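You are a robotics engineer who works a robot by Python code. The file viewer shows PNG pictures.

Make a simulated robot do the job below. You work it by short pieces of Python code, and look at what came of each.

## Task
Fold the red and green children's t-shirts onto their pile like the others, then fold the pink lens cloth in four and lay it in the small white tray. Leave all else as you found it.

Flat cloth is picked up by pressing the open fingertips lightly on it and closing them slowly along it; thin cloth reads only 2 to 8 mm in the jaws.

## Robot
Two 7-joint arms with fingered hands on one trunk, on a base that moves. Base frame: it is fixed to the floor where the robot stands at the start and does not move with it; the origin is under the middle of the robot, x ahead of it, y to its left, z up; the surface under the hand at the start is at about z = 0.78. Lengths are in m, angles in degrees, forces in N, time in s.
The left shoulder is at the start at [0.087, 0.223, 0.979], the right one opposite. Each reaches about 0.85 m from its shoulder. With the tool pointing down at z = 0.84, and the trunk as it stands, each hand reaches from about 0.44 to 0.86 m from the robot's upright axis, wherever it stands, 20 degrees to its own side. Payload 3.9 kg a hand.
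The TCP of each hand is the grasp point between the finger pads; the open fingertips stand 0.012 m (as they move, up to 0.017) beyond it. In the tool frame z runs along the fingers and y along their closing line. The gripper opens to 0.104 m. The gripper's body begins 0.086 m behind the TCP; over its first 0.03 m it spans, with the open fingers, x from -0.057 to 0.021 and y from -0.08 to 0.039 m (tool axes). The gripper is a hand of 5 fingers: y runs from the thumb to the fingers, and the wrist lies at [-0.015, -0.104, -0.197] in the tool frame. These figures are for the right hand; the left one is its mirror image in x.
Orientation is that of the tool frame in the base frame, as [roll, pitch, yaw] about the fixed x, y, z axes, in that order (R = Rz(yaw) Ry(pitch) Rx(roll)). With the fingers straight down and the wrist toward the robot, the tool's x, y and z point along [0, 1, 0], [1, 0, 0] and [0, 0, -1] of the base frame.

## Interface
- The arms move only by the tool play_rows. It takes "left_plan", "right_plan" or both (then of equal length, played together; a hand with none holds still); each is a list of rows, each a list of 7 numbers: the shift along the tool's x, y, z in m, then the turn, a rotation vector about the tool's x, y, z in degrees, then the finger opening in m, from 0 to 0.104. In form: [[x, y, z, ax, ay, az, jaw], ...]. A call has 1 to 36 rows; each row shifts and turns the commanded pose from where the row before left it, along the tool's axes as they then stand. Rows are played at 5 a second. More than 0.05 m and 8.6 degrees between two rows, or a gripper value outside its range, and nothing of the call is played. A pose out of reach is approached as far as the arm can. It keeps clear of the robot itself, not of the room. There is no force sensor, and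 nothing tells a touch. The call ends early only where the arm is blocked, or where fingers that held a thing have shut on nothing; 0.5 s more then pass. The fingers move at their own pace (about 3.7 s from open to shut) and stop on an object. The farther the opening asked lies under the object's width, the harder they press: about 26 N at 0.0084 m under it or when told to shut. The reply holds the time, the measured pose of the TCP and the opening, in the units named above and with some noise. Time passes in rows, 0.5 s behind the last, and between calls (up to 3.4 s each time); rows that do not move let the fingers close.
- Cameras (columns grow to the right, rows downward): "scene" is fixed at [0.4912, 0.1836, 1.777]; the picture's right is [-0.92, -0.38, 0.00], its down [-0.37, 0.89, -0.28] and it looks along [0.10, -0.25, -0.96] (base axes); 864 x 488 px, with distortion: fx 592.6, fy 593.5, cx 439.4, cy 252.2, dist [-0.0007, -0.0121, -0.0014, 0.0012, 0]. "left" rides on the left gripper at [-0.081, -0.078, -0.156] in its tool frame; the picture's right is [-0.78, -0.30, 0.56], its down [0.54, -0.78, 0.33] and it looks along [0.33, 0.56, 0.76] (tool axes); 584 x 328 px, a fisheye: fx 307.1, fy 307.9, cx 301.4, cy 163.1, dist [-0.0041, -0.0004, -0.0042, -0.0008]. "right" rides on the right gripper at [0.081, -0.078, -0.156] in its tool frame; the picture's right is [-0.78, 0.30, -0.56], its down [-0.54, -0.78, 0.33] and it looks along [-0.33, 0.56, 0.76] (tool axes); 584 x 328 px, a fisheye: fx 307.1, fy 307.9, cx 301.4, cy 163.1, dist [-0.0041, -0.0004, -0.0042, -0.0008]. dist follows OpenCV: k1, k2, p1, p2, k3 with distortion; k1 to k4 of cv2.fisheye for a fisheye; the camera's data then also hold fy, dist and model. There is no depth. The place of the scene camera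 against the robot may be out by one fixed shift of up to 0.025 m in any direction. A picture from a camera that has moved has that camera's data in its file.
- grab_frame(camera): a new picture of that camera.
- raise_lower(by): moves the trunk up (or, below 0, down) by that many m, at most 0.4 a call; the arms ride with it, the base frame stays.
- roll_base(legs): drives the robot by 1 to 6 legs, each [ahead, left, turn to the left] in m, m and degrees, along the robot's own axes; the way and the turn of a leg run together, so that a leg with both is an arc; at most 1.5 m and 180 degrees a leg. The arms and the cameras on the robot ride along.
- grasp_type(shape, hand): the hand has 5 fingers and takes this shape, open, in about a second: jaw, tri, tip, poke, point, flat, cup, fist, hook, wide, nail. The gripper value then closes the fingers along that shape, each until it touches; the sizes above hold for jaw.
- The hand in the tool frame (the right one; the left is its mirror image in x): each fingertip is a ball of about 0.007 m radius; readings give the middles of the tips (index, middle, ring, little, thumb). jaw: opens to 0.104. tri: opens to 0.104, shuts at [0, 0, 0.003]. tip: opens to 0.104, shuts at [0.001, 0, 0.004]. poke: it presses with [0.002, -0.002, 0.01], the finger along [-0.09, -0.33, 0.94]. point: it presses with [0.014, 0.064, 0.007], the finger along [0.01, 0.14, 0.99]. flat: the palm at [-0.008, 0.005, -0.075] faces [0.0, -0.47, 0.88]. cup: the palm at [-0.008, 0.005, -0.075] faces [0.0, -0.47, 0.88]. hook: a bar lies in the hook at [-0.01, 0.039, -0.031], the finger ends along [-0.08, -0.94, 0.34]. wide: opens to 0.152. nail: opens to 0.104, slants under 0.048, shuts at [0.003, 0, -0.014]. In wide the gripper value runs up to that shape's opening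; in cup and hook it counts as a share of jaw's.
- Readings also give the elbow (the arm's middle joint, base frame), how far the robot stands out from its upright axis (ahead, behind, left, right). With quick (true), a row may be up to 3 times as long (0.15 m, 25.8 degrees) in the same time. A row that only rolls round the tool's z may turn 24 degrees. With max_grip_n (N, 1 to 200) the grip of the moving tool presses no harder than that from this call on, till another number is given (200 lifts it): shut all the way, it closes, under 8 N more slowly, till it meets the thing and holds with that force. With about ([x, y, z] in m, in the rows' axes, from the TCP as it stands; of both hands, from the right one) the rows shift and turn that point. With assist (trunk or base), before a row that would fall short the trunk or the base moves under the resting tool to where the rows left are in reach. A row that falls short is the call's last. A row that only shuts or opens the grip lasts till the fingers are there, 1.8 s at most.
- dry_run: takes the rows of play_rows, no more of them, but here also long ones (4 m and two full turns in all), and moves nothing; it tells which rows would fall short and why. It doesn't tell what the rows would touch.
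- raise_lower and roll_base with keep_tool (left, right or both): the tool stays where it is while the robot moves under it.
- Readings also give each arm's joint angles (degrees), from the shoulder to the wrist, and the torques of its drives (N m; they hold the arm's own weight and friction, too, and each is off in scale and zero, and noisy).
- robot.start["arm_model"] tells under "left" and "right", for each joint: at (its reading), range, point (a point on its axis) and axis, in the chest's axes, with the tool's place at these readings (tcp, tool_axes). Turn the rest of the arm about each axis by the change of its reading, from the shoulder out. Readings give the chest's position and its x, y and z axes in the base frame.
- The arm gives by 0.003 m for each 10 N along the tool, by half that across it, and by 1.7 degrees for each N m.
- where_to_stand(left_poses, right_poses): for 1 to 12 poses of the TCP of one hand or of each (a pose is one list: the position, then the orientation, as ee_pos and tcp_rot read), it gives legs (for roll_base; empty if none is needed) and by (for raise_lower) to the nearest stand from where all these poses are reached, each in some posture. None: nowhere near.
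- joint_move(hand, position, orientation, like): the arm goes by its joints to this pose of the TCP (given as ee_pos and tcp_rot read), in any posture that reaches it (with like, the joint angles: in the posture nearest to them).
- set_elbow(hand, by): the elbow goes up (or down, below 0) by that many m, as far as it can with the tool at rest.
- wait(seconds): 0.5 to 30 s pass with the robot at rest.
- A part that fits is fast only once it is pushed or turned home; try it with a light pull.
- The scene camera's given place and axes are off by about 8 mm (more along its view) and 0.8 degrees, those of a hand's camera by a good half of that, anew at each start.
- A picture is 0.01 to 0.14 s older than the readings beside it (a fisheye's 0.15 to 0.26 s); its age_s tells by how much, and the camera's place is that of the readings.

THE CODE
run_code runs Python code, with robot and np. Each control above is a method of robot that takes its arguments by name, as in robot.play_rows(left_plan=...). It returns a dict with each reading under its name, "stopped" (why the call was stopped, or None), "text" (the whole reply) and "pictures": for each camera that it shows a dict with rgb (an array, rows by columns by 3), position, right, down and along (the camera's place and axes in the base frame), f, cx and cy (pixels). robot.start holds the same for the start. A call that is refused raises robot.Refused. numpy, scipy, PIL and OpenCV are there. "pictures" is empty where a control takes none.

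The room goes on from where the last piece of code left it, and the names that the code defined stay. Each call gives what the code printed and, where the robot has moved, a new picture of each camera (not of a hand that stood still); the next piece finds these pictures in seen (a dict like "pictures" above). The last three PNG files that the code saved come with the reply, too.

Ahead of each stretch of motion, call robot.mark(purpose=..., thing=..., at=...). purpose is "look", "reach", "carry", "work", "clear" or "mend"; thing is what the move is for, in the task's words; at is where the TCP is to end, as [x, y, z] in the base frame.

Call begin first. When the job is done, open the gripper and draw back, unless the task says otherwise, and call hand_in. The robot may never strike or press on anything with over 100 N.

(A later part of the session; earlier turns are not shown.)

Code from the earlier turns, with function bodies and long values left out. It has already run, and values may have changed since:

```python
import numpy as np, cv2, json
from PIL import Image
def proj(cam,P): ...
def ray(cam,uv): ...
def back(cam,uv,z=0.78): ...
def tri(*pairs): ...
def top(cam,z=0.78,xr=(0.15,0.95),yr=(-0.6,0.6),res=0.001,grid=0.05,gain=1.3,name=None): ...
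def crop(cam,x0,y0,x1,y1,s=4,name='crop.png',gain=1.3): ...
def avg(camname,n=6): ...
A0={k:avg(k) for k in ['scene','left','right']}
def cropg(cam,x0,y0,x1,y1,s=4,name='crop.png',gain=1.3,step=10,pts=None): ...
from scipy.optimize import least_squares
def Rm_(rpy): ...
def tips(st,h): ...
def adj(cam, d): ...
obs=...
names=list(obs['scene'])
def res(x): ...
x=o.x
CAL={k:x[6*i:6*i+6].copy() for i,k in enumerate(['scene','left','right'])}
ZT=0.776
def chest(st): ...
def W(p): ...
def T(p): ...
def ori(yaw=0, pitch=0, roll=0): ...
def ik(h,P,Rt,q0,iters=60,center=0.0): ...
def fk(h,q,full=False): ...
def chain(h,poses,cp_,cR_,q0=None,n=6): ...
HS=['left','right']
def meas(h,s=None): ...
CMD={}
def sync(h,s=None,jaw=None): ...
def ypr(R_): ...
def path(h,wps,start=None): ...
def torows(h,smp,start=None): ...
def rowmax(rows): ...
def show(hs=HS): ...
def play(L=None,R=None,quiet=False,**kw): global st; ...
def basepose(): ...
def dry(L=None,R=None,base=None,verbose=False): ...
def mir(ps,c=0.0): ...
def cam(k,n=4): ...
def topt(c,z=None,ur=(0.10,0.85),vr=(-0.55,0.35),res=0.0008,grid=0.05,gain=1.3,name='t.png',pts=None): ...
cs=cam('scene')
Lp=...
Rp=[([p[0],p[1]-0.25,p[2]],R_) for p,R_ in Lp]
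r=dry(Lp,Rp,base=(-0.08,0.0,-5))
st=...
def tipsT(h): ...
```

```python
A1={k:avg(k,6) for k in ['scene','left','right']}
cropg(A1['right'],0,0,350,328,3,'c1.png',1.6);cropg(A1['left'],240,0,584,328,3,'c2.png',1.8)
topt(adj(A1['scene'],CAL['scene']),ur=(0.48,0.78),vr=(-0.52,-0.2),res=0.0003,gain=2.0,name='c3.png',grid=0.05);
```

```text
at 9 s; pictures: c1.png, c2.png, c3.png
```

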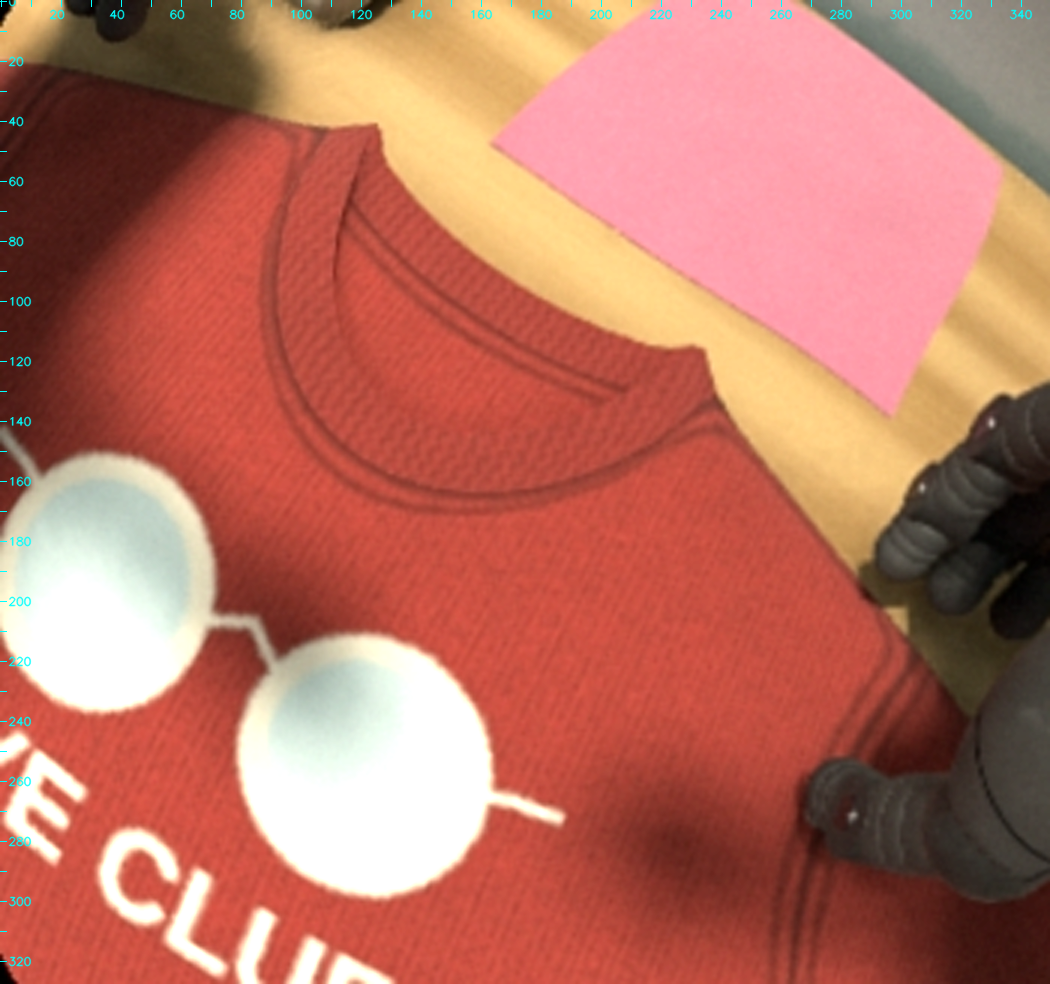

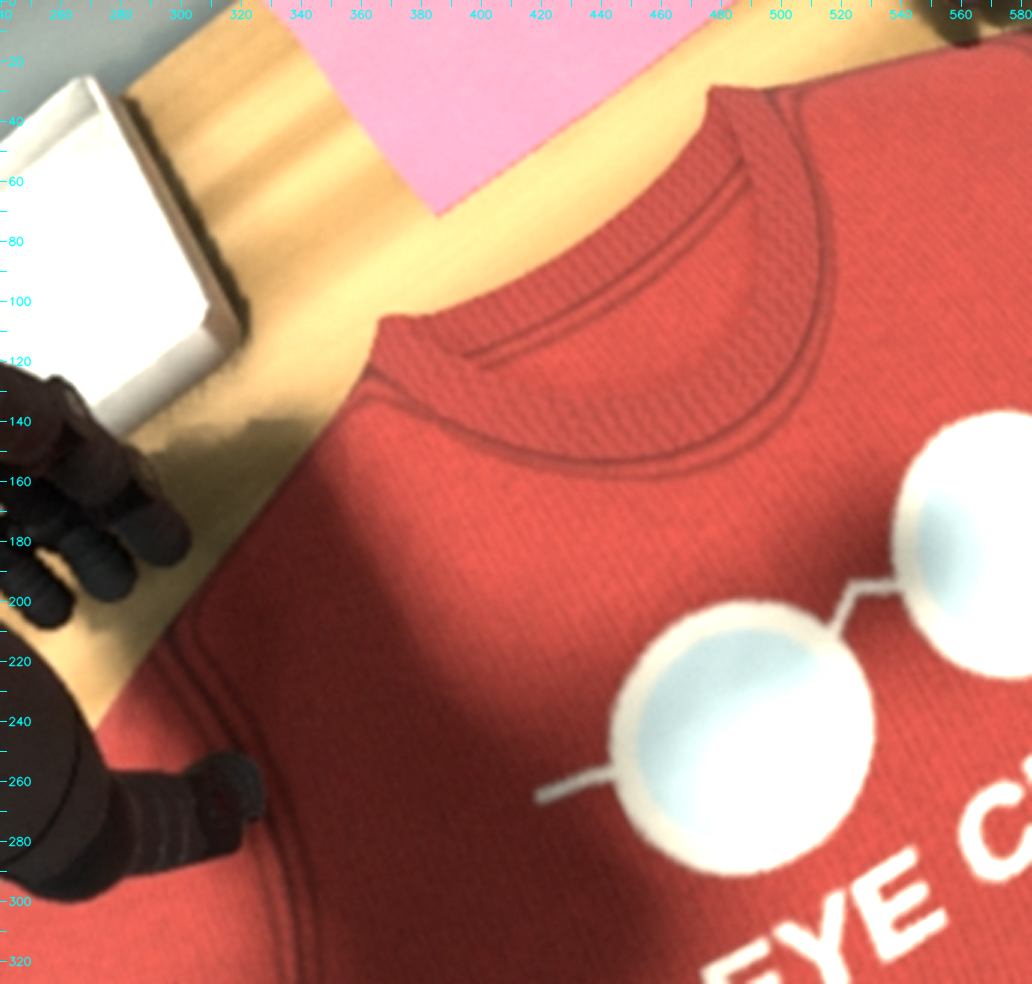

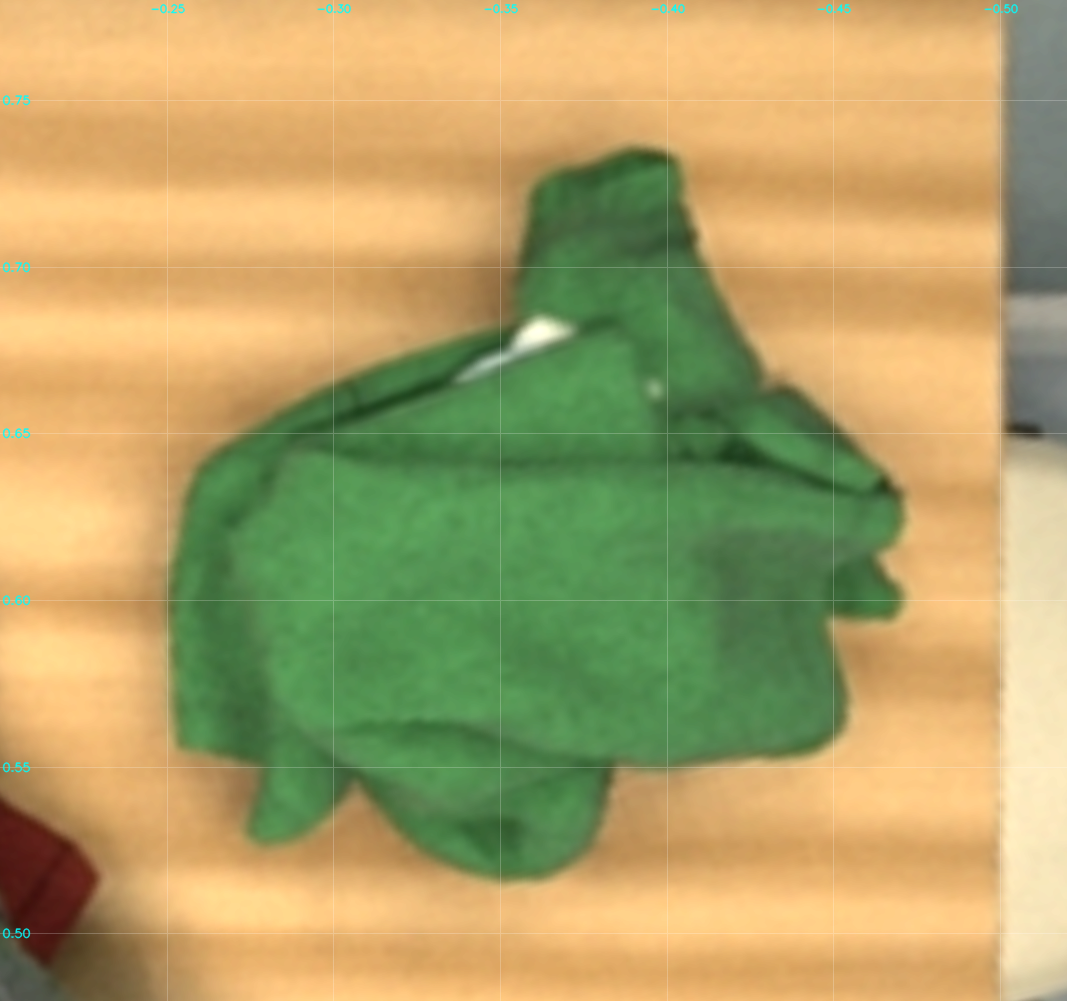

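```python
OB=[('scene',A0['scene'],obs['scene']),('left',A0['left'],{**obs['left'],'tl':(401.5,220.5)}),('right',A0['right'],obs['right']),
('right',A1['right'],dict(cl=(125.5,40.8),cr=(234.5,115.5),pnl=(163.5,47.8),pnr=(297.2,138.8),pfr=(333.8,56.8),lr=(121.2,254.5),ll=(33,193.5),tr=(187.5,272.8))),
('left',A1['left'],dict(cl=(366.2,104.8),cr=(475.8,28.2),pnl=(385.8,71.8),ll=(486.8,245.5),tl=(418.2,265.2)))]
names2=names+['tl']
K3=['scene','left','right']
x0=np.r_[x[:19],0.003,np.zeros(24),x[19:],0.49,0.15]
def res(x):
    r=[]; z=x[18]; dz=x[19]; ex=x[20:44].reshape(4,6); pts=x[44:].reshape(-1,2)
    for j,(k,c0,ob) in enumerate(OB):
        i=K3.index(k); c=adj(c0,x[6*i:6*i+6]+(ex[j-1] if j else 0))
        for n,uv in ob.items():
            r+=list((proj(c,np.r_[pts[names2.index(n)],z+(0.001 if n[0]=='p' else dz)])-uv)/(0.5 if j<3 else 0.8))
    for i in range(3): r+=list(x[6*i:6*i+3]/(0.014 if i==0 else 0.003))+list(x[6*i+3:6*i+6]/np.radians(0.5 if i==0 else 0.3))
    r+=list((ex/np.r_[[0.0008]*3,[np.radians(0.1)]*3]).ravel())
    r+=[(z-0.78)/0.01,(dz-0.003)/0.003]
    return np.array(r)
o=least_squares(res,x0); xx=o.x; cov=np.linalg.inv(o.jac.T@o.jac)
print('cost',o.cost,'z',xx[18],np.sqrt(cov[18,18]),'dz',xx[19])
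for i in range(3): print(np.round(xx[6*i:6*i+3],4),np.round(np.degrees(xx[6*i+3:6*i+6]),2))
for n,p in zip(names2,xx[44:].reshape(-1,2)): print(n,np.round(T(np.r_[p,0])[:2],4))
CAL={k:xx[6*i:6*i+6].copy() for i,k in enumerate(K3)}; ZT=xx[18]
topt(adj(A1['left'],CAL['left']),ur=(0.45,0.7),vr=(-0.1,0.3),res=0.0004,gain=2,name='c1.png',pts=tipsT('left'))
topt(adj(A1['right'],CAL['right']),ur=(0.45,0.7),vr=(-0.2,0.2),res=0.0004,gain=2,name='c2.png',pts=tipsT('right'));
```

```text
cost 14.89243699695146 z 0.7769231282633213 0.0026115438629589647 dz 0.003356937207918101
[-0.0075 -0.0018 -0.0073] [-0.11 -0.34 -0.07]
[ 0.0043 -0.001   0.003 ] [-0.22  0.25  0.24]
[ 0.0001 -0.0015 -0.005 ] [0.58 0.03 0.07]
pfr [ 0.7862 -0.0842]
pnr [ 0.6496 -0.081 ]
pnl [0.6478 0.0563]
pfl [0.7847 0.052 ]
cr [ 0.63   -0.0239]
cl [0.6303 0.0837]
lr [ 0.4999 -0.004 ]
ll [0.4997 0.0633]
tr [ 0.5101 -0.0455]
sl [ 0.4269 -0.1734]
st [ 0.5167 -0.2295]
ap [ 0.4424 -0.1382]
tl [0.5105 0.1047]
at 9 s; pictures: c1.png, c2.png
```

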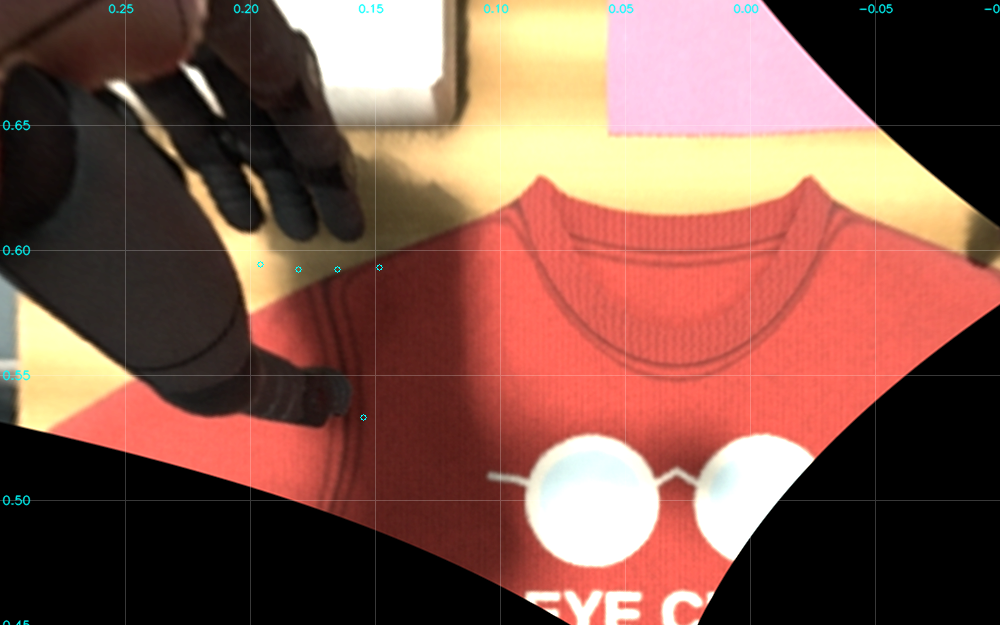

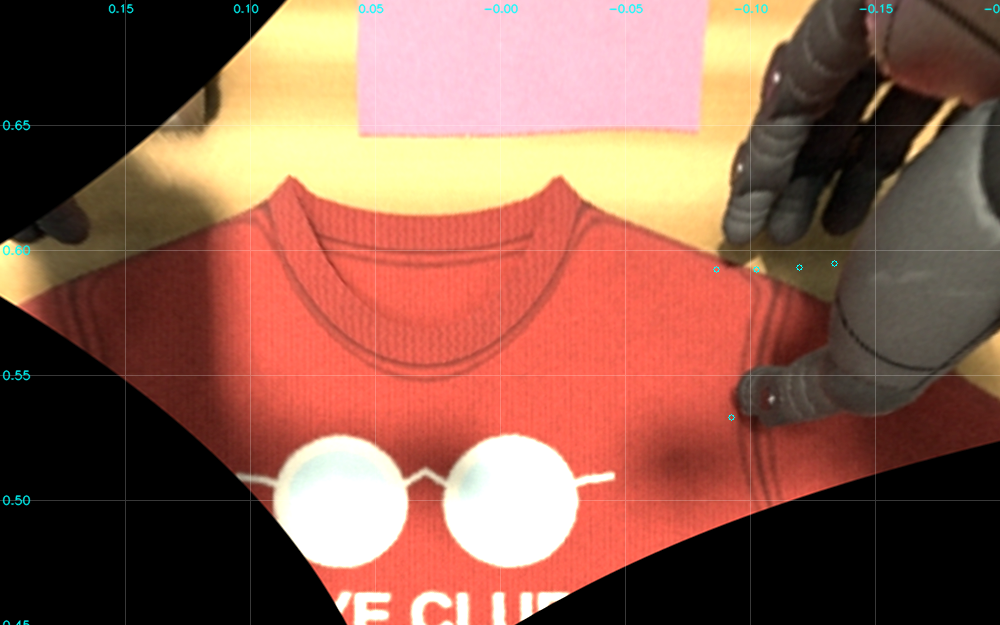

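```python
def force(h,a,b):
    cp_,cR_=chest(b); p,R_,pts,axs=fk(h,b[h+'_joint angles'],True)
    J=np.cross(axs,p-pts)@cR_.T
    dt=np.array(b[h+'_joint torques'])-np.array(a[h+'_joint torques'])
    return np.round(T(-np.linalg.lstsq(J,dt,rcond=None)[0]),1),np.round(dt,2)
s0=st
play(path('left',[(4,[0.561,0.152,0.788],None,None)]),path('right',[(4,[0.561,-0.093,0.788],None,None)]))
for h in HS: print(np.round(tipsT(h),4),st[h+'_fingertips'],force(h,s0,st))
```

```text
left pos [0.5599 0.152  0.7926] ypr [-0.3  0.2  0.1] err mm [-1.1 -0.   4.6] open 0.0448 q [  75   30 -102   68   46  -45   68] elbow [0.25 0.35 1.12]
right pos [ 0.5616 -0.0915  0.7929] ypr [-0.2  0.1  0.2] err mm [0.6 1.5 4.9] open 0.0438 q [  67    8  -85   49 -138   48 -128] elbow [ 0.21 -0.27  1.07]
t 10.6 stopped None chest [-0.1029, 0.0007, 1.203]
[[0.59   0.1462 0.7893]
 [0.5891 0.1632 0.7883]
 [0.5891 0.1787 0.793 ]
 [0.591  0.194  0.8054]
 [0.5298 0.1528 0.7899]] [[-0.0056, 0.0301, 0.0034], [0.0114, 0.0291, 0.0044], [0.0269, 0.0291, -0.0003], [0.0422, 0.0309, -0.0126], [0.0007, -0.0301, 0.0026]] (array([-3.5,  2.5,  6.8]), array([-2.33, -1.73, -1.6 , -0.09,  0.3 , -0.07, -0.03]))
[[ 0.5902 -0.0861  0.7889]
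 [ 0.5902 -0.1022  0.7896]
 [ 0.5909 -0.1192  0.7925]
 [ 0.5926 -0.1333  0.8045]
 [ 0.5311 -0.0919  0.7895]] [[0.0055, 0.0286, 0.0041], [-0.0106, 0.0287, 0.0033], [-0.0276, 0.0294, 0.0004], [-0.0417, 0.0312, -0.0117], [-0.0005, -0.0305, 0.0033]] (array([-2.6, -1.4,  9. ]), array([-4.56, -0.29, -1.96, -1.02,  0.71,  0.27, -0.1 ]))
at 11 s; pictures: scene, right, left
```

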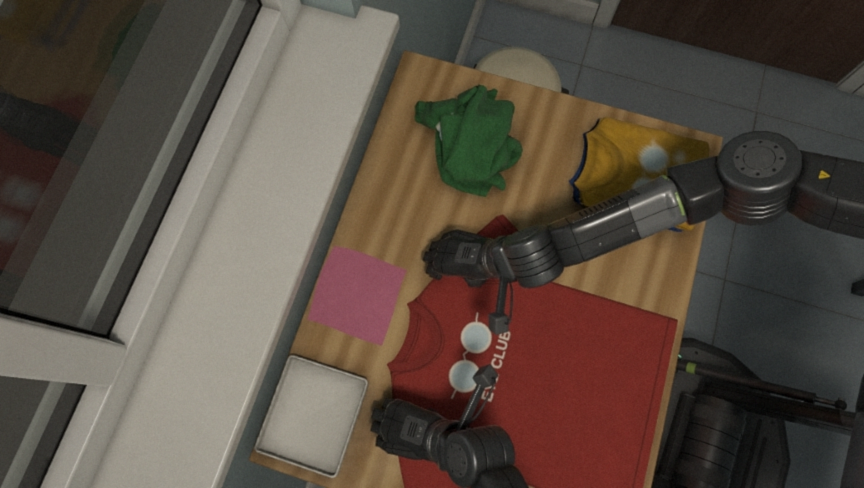

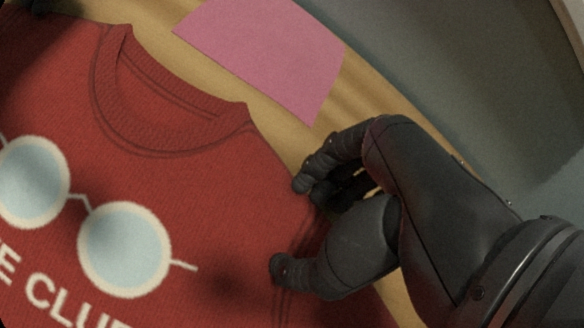

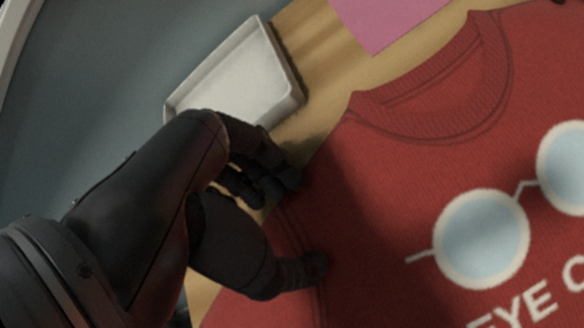

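```python
def closing(h,dz=0.0,step=0.0055,to=0.0,hold=2):
    p,R_,j=CMD[h]; n=int(np.ceil((j-to)/step))
    return [[p+np.array([0,0,dz*(i+1)/n]),R_,float(j+(to-j)*(i+1)/n)] for i in range(n)]+[[p+np.array([0,0,dz]),R_,to]]*hold
robot.mark(purpose='work',thing='red t-shirt (pinch the shoulders)',at=W([0.561,0.152,0.79]).tolist())
play(closing('left',0.002),closing('right',0.002))
for h in HS: print(st[h+'_fingertips'],force(h,s0,st))
B1={k:cam(k,3) for k in ['left','right']}
cropg(B1['right'],180,100,420,328,4,'c1.png',2.0);cropg(B1['left'],180,100,420,328,4,'c2.png',2.5);
```

```text
left pos [0.5597 0.1515 0.7927] ypr [-0.3  0.3  0. ] err mm [-1.3 -0.5  2.7] open 0.0074 q [  75   30 -102   68   46  -45   68] elbow [0.25 0.35 1.12]
right pos [ 0.561  -0.092   0.7926] ypr [-0.2  0.2  0.3] err mm [0.  1.  2.6] open 0.0076 q [  67    9  -86   50 -138   49 -127] elbow [ 0.21 -0.27  1.07]
t 14.7 stopped None chest [-0.1022, 0.0005, 1.2029]
[[-0.0037, 0.0133, 0.0036], [0.0106, 0.0105, 0.0027], [0.0279, 0.0069, 0.0002], [0.0429, 0.0092, -0.0124], [-0.0003, 0.0, -0.0011]] (array([ 0.1, -1.4,  2.6]), array([-1.49,  0.85, -1.52, -0.54,  0.03, -0.44, -0.07]))
[[0.0079, 0.0132, 0.0047], [-0.011, 0.0098, 0.0032], [-0.0267, 0.0066, 0.0009], [-0.0416, 0.0093, -0.0123], [0.0034, 0.0016, -0.0015]] (array([0.5, 0.1, 4.8]), array([-3.22,  0.58, -1.28, -0.32,  0.36,  0.16, -0.04]))
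at 15 s; pictures: scene, right, left, c1.png, c2.png
```

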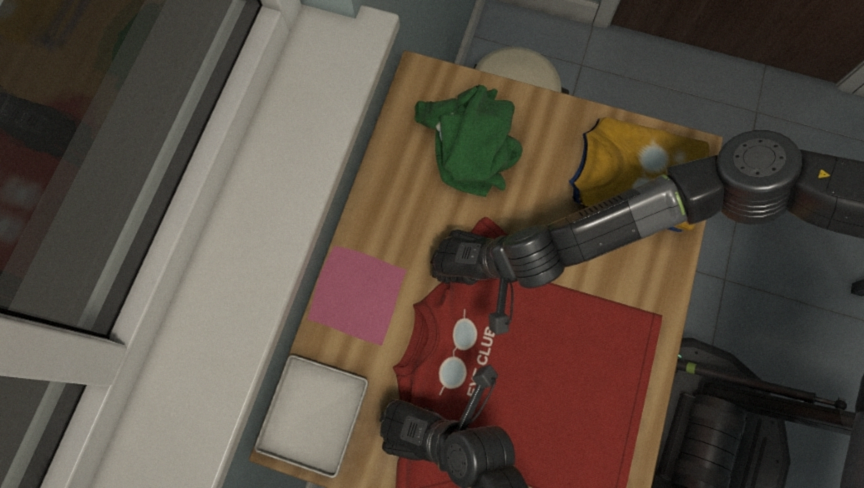

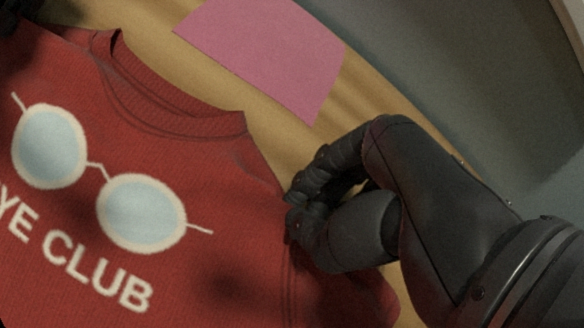

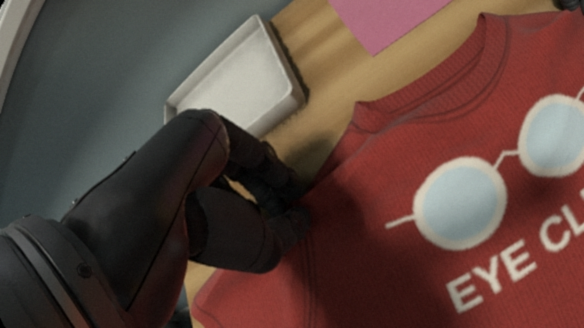

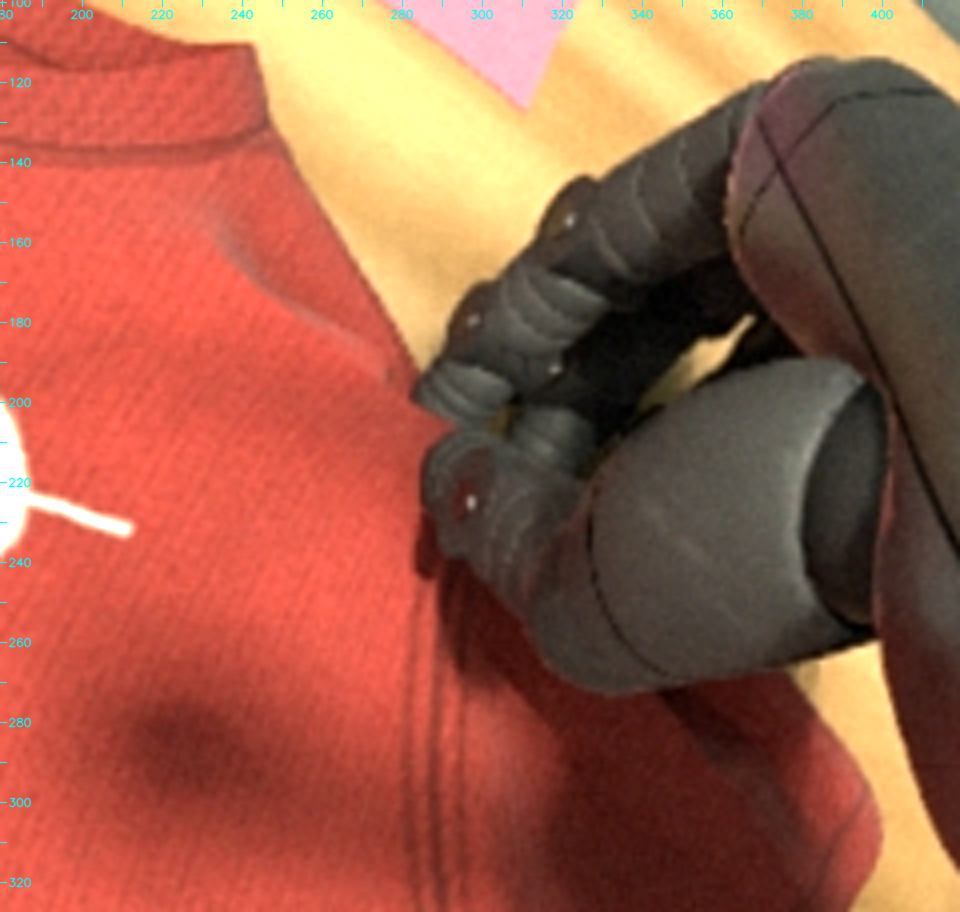

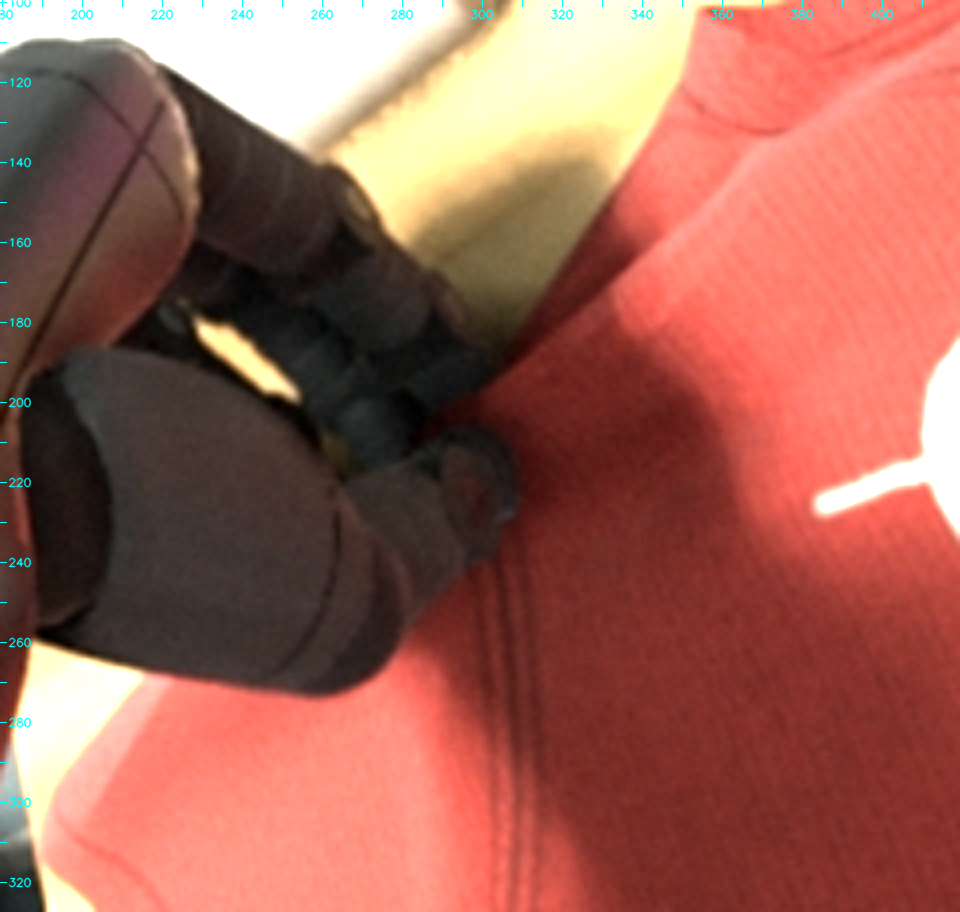

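```python
robot.mark(purpose='work',thing='red t-shirt (turn it over)',at=W([0.55,0.14,0.95]).tolist())
play(path('left',[(3,[0.558,0.151,0.825],None,None),(5,[0.55,0.142,0.96],ori(0,12),None)]),path('right',[(3,[0.558,-0.094,0.825],None,None),(5,[0.55,-0.104,0.96],ori(0,12),None)]))
for h in HS: print(st[h+'_fingertips'])
```

```text
left pos [0.5487 0.1419 0.9614] ypr [-0.1 12.  -0.2] err mm [-1.3 -0.1  1.4] open 0.0055 q [ 89  41 -99  94  39 -60  77] elbow [0.23 0.4  1.19]
right pos [ 0.5481 -0.1047  0.9616] ypr [-0.2 12.   0.1] err mm [-1.9 -0.7  1.6] open 0.0026 q [  77   23  -82   83 -146   64 -116] elbow [ 0.21 -0.35  1.13]
t 18.1 stopped None chest [-0.1014, 0.0007, 1.2033]
[[-0.0061, 0.0134, 0.0037], [0.0111, 0.0093, 0.003], [0.028, 0.0058, -0.0001], [0.0422, 0.0085, -0.0117], [-0.002, 0.0003, -0.0016]]
[[0.0013, 0.0115, 0.0041], [-0.0127, 0.0091, 0.0041], [-0.0269, 0.0033, 0.0009], [-0.0433, 0.0054, -0.0119], [-0.0024, 0.0041, -0.0013]]
at 18 s; pictures: scene, right, left
```

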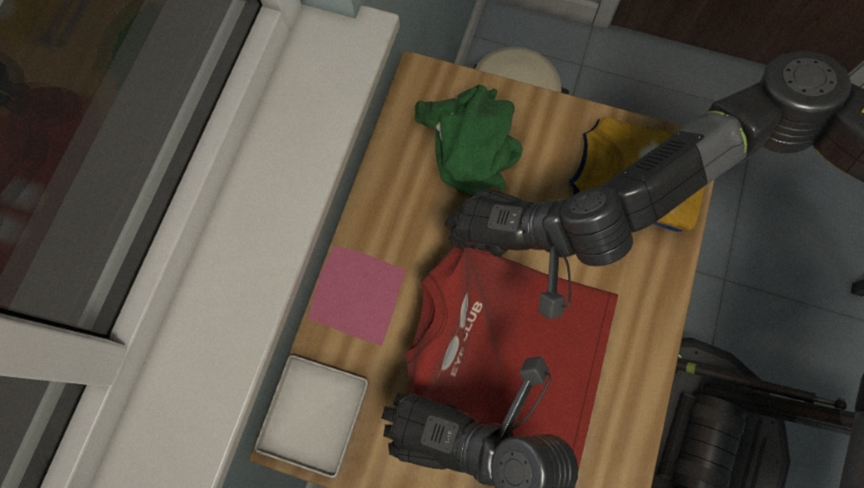

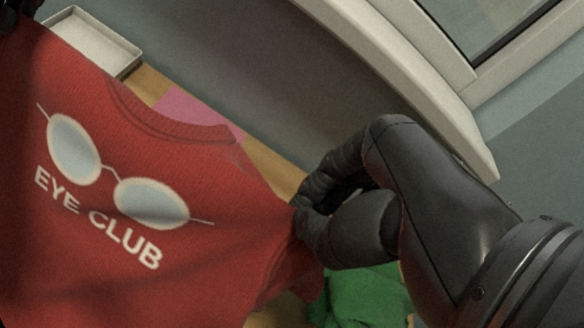

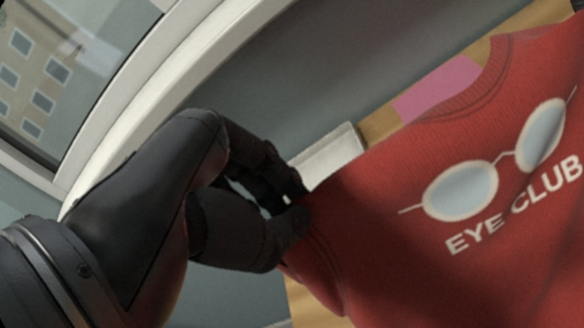

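```python
robot.mark(purpose='work',thing='red t-shirt (turn it over)',at=W([0.615,0.128,1.205]).tolist())
play(path('left',[(7,[0.555,0.131,1.15],ori(0,22),None),(6,[0.615,0.128,1.205],ori(0,25),None)]),path('right',[(7,[0.555,-0.115,1.15],ori(0,22),None),(6,[0.615,-0.118,1.205],ori(0,25),None)]))
```

```text
left pos [0.6137 0.1282 1.2065] ypr [-0.1 24.9  0.2] err mm [-1.3  0.2  1.5] open 0.0056 q [107  34 -89  81  50 -65  60] elbow [0.24 0.37 1.28]
right pos [ 0.6128 -0.1182  1.2068] ypr [ 0.  25.  -0.1] err mm [-2.2 -0.2  1.8] open 0.0025 q [  97   18  -73   70 -137   66 -131] elbow [ 0.22 -0.33  1.24]
t 21.5 stopped None chest [-0.101, 0.0007, 1.204]
at 22 s; pictures: scene, right, left
```

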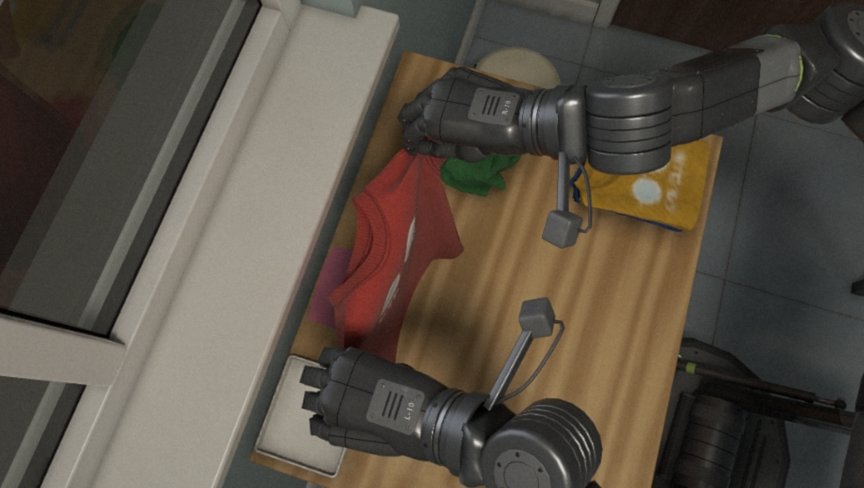

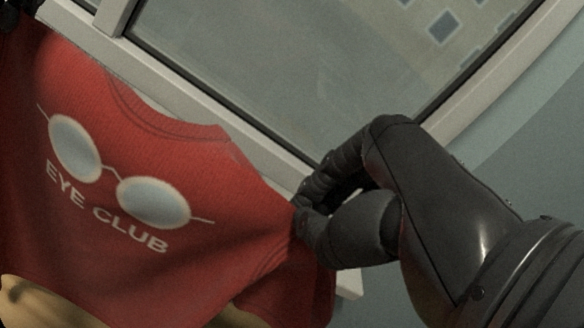

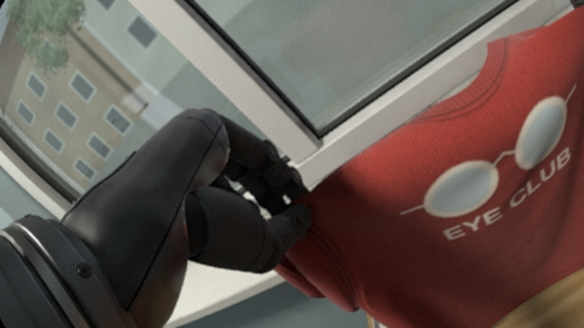

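```python
C={k:cam(k,4) for k in K3}
cropg(C['scene'],290,110,520,400,4,'c1.png',1.5);cropg(C['right'],0,150,350,328,3,'c2.png',2.0);cropg(C['left'],270,150,584,328,3,'c3.png',2.0)
print(T(back(C['scene'],[(464,252),(433,262),(395,358)],0.80)))
print(T(back(C['right'],[(3,273),(30,280),(70,300),(108,326)],0.80)))
print(T(back(C['left'],[(490,326),(530,300),(583,282)],0.80)))
```

```text
[[ 0.56115568 -0.13572978  0.8       ]
 [ 0.60681772 -0.1027055   0.8       ]
 [ 0.6169737   0.07160976  0.8       ]]
[[ 0.60058957  0.13736239  0.8       ]
 [ 0.62179556  0.09159614  0.8       ]
 [ 0.63363706  0.01761389  0.8       ]
 [ 0.62797172 -0.05584301  0.8       ]]
[[ 0.62590907  0.07609966  0.8       ]
 [ 0.62999151  0.0008671   0.8       ]
 [ 0.60156381 -0.08873334  0.8       ]]
at 23 s; pictures: c1.png, c2.png, c3.png
```

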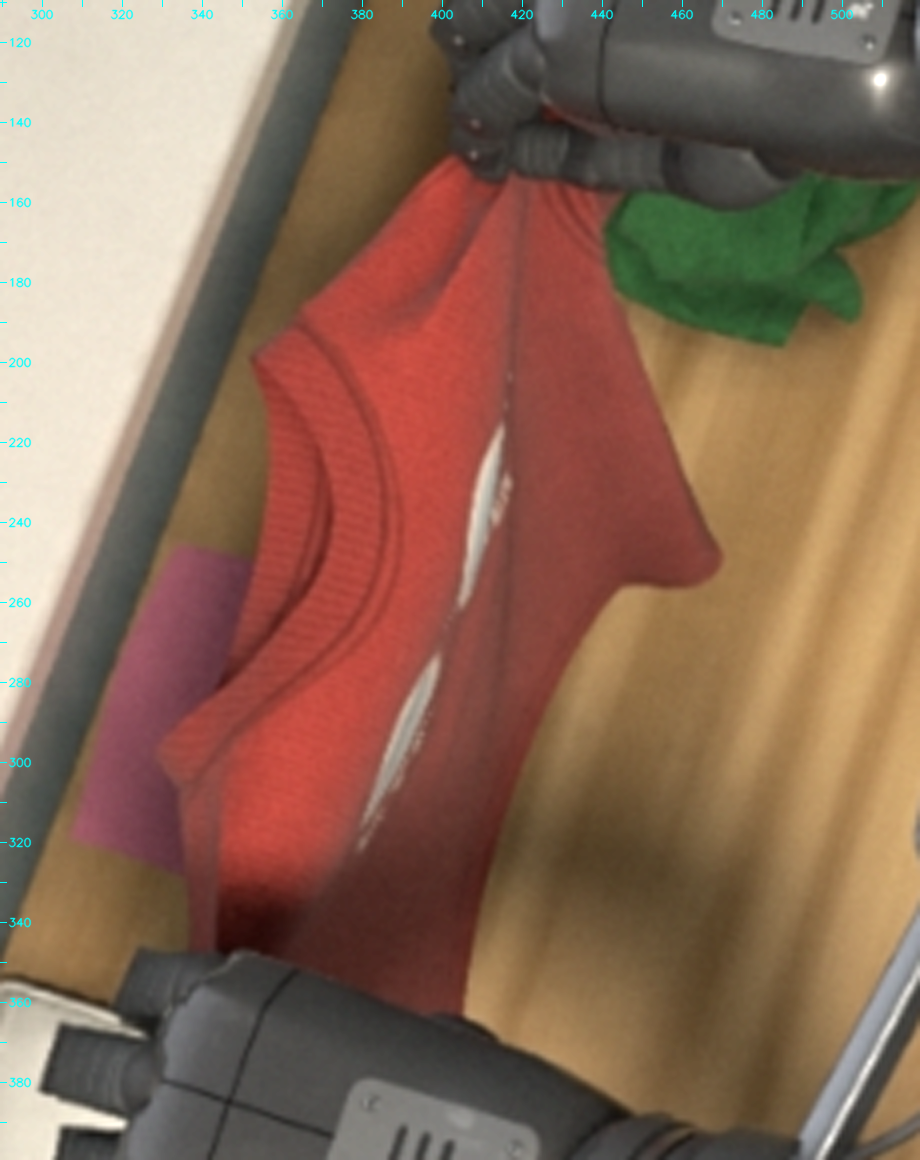

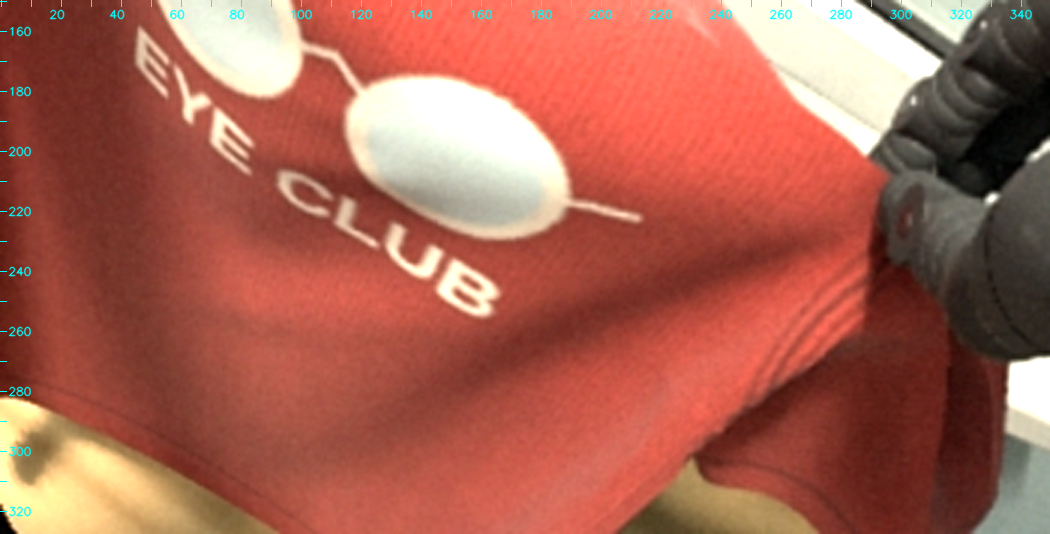

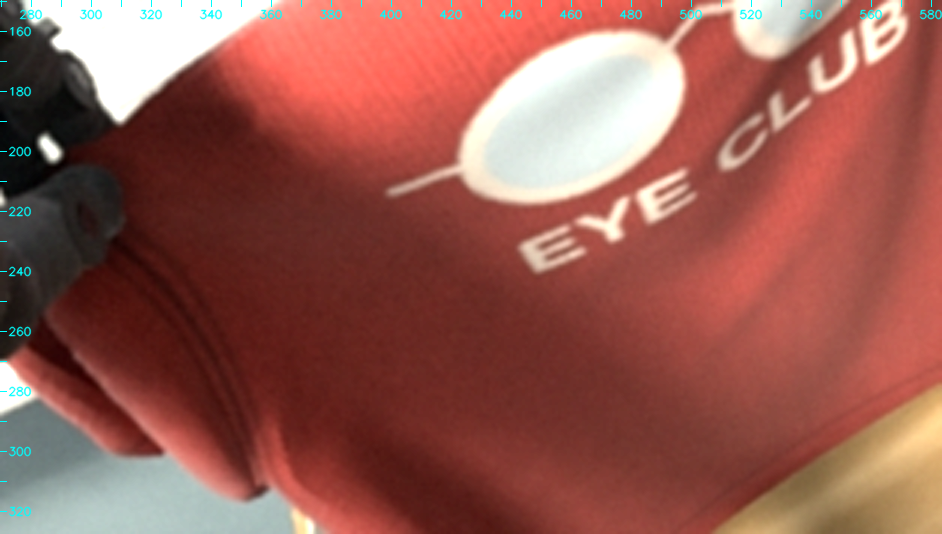

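```python
robot.mark(purpose='work',thing='red t-shirt (lay it face down)',at=W([0.43,0.128,1.04]).tolist())
def both(wps,dv):
    return path('left',wps),path('right',[(n,None if p is None else [p[0],p[1]-dv,p[2]],R_,j) for n,p,R_,j in wps])
play(*both([(3,[0.575,0.128,1.175],ori(0,22),None),(7,[0.43,0.128,1.04],ori(0,12),None)],0.246))
```

```text
left pos [0.4286 0.1281 1.0416] ypr [ 0.  11.9  0.2] err mm [-1.4  0.1  1.6] open 0.0056 q [ 98  48 -96 122  45 -80  85] elbow [0.21 0.44 1.23]
right pos [ 0.4284 -0.1171  1.0422] ypr [-0.2 12.   0. ] err mm [-1.6  0.9  2.2] open 0.0025 q [  83   35  -78  114 -140   84 -108] elbow [ 0.18 -0.41  1.17]
t 26.3 stopped None chest [-0.1023, 0.0004, 1.2031]
at 26 s; pictures: scene, right, left
```

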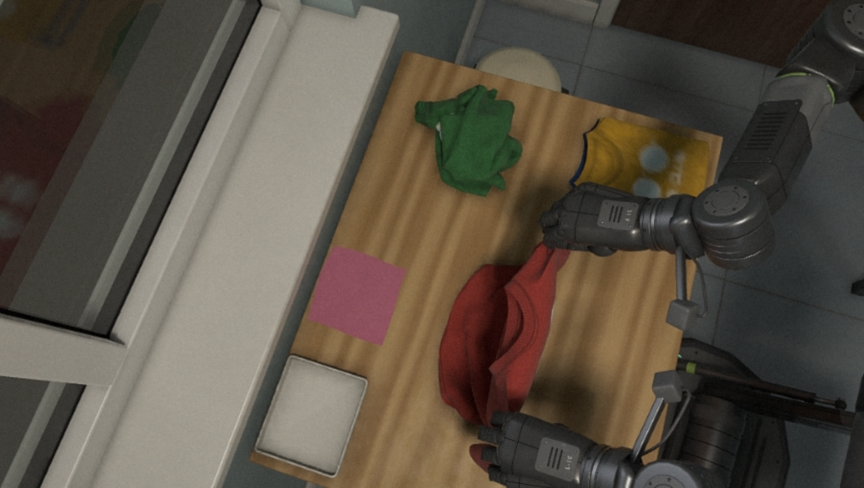

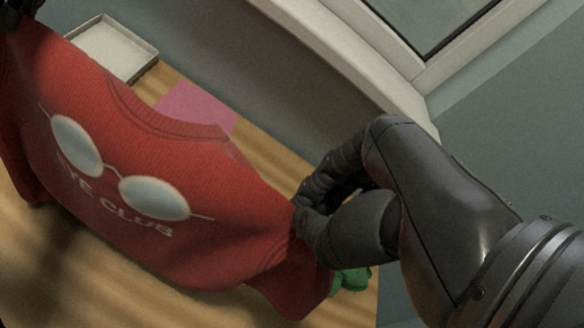

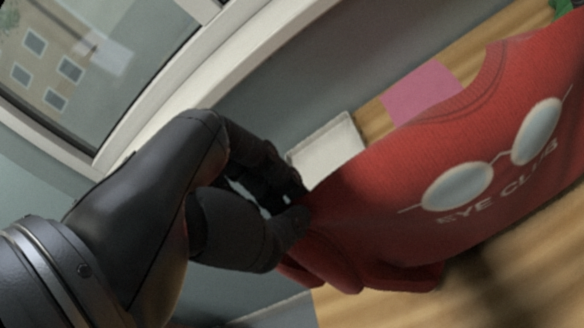

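```python
C={k:cam(k,4) for k in K3}
cropg(C['scene'],410,220,600,488,4,'c1.png',2.0);topt(C['scene'],ur=(0.25,0.7),vr=(-0.25,0.28),res=0.0005,gain=2,name='c2.png');cropg(C['left'],270,150,584,328,3,'c3.png',2.2);
```

```text
at 27 s; pictures: c1.png, c2.png, c3.png
```

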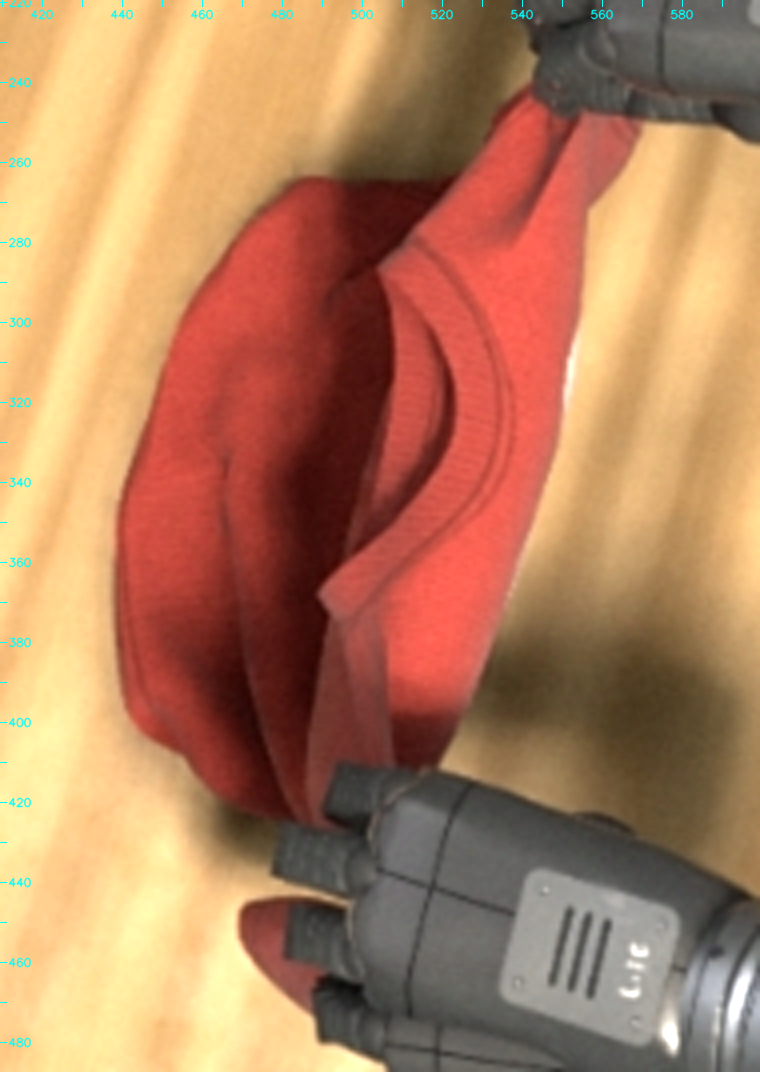

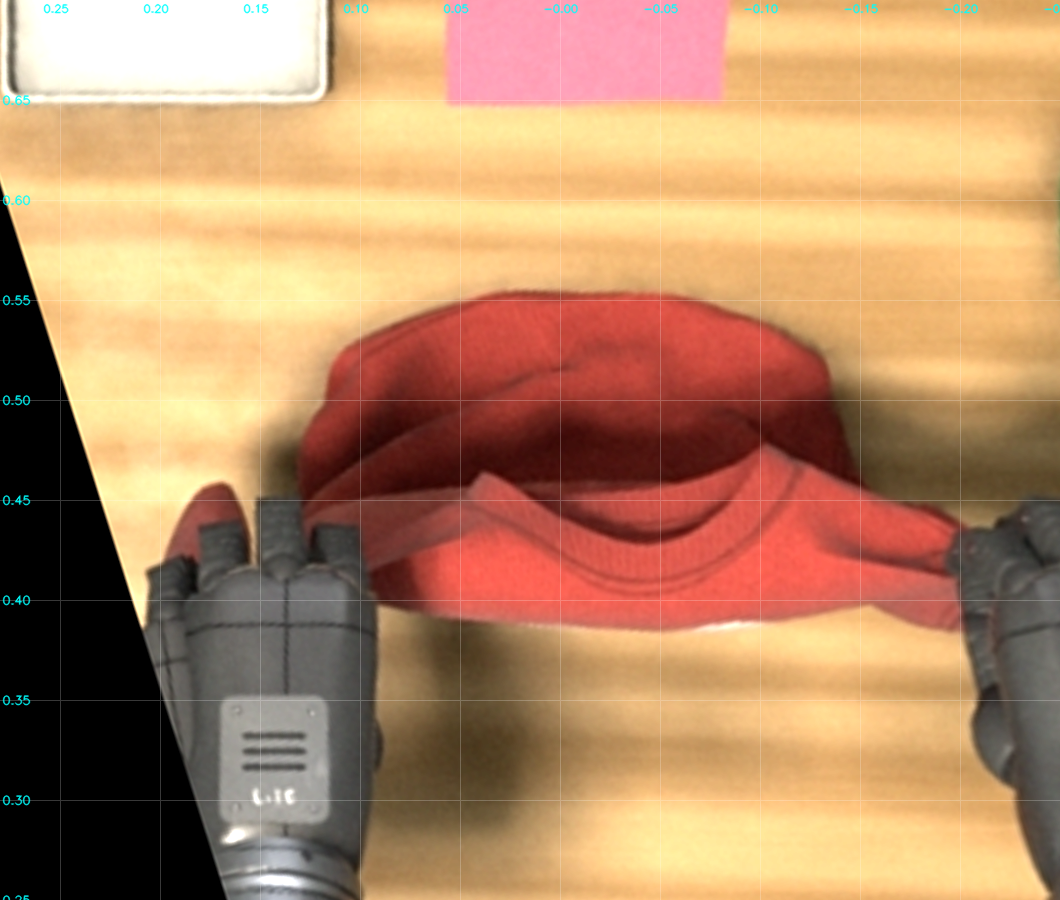

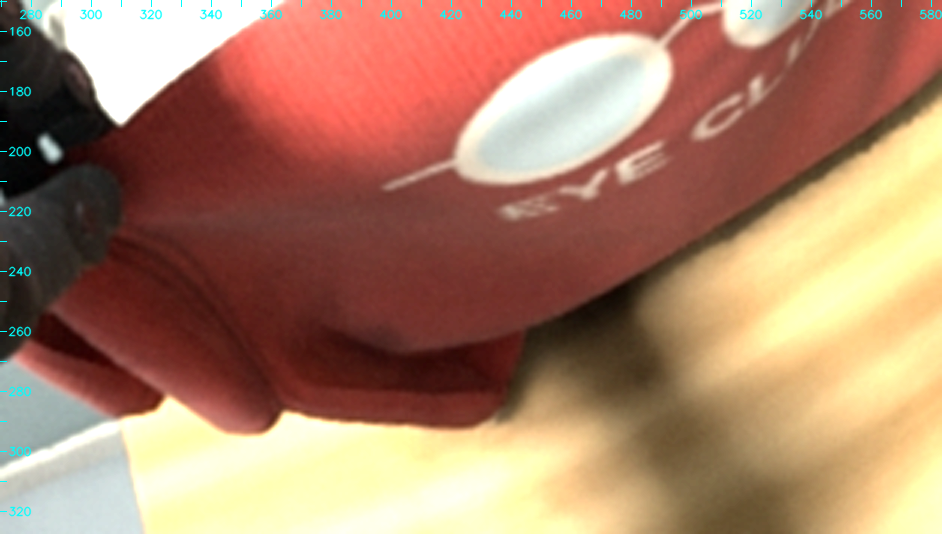

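```python
topt(C['scene'],z=0.03,ur=(-1.0,0.2),vr=(-1.4,0.2),res=0.0016,grid=0.1,gain=2.5,name='t2.png')
cropg(A1['scene'],700,180,864,488,3,'c1.png',3.0)
for pit,ue in [(0,0.2),(-15,0.17),(-25,0.14),(-30,0.11)]:
    Lp=[([0.33,0.128,1.04],ori(0,pit/2)),([0.27,0.128,1.0],ori(0,pit)),([0.2,0.128,0.9],ori(0,pit)),([ue,0.128,0.81],ori(0,pit))]
    dry(Lp,[([p[0],p[1]-0.246,p[2]],R_) for p,R_ in Lp])
```

```text
None | left hand would fall short: row 2, 3, 4 (row 2: joint 4 at its end (1 is at the shoulder); short by 0.013 m and 0.0 degrees; another posture of the arm reaches the last pose; with assist the robot looks for a place from which the  || right hand would fall short: row 3 (row 3: joint 4 at its end (1 is at the shoulder); short by 0.061 m and 0.0 degrees; another posture of the arm reaches the last pose; with assist the robot looks for a place from which the rows 
None | left hand would fall short: row 3, 4 (row 3: joint 4 at its end (1 is at the shoulder); short by 0.031 m and 0.0 degrees; another posture of the arm reaches the last pose; with assist the robot looks for a place from which the row
None | every row is in reach
None | every row is in reach
at 27 s; pictures: scene, t2.png, c1.png
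```

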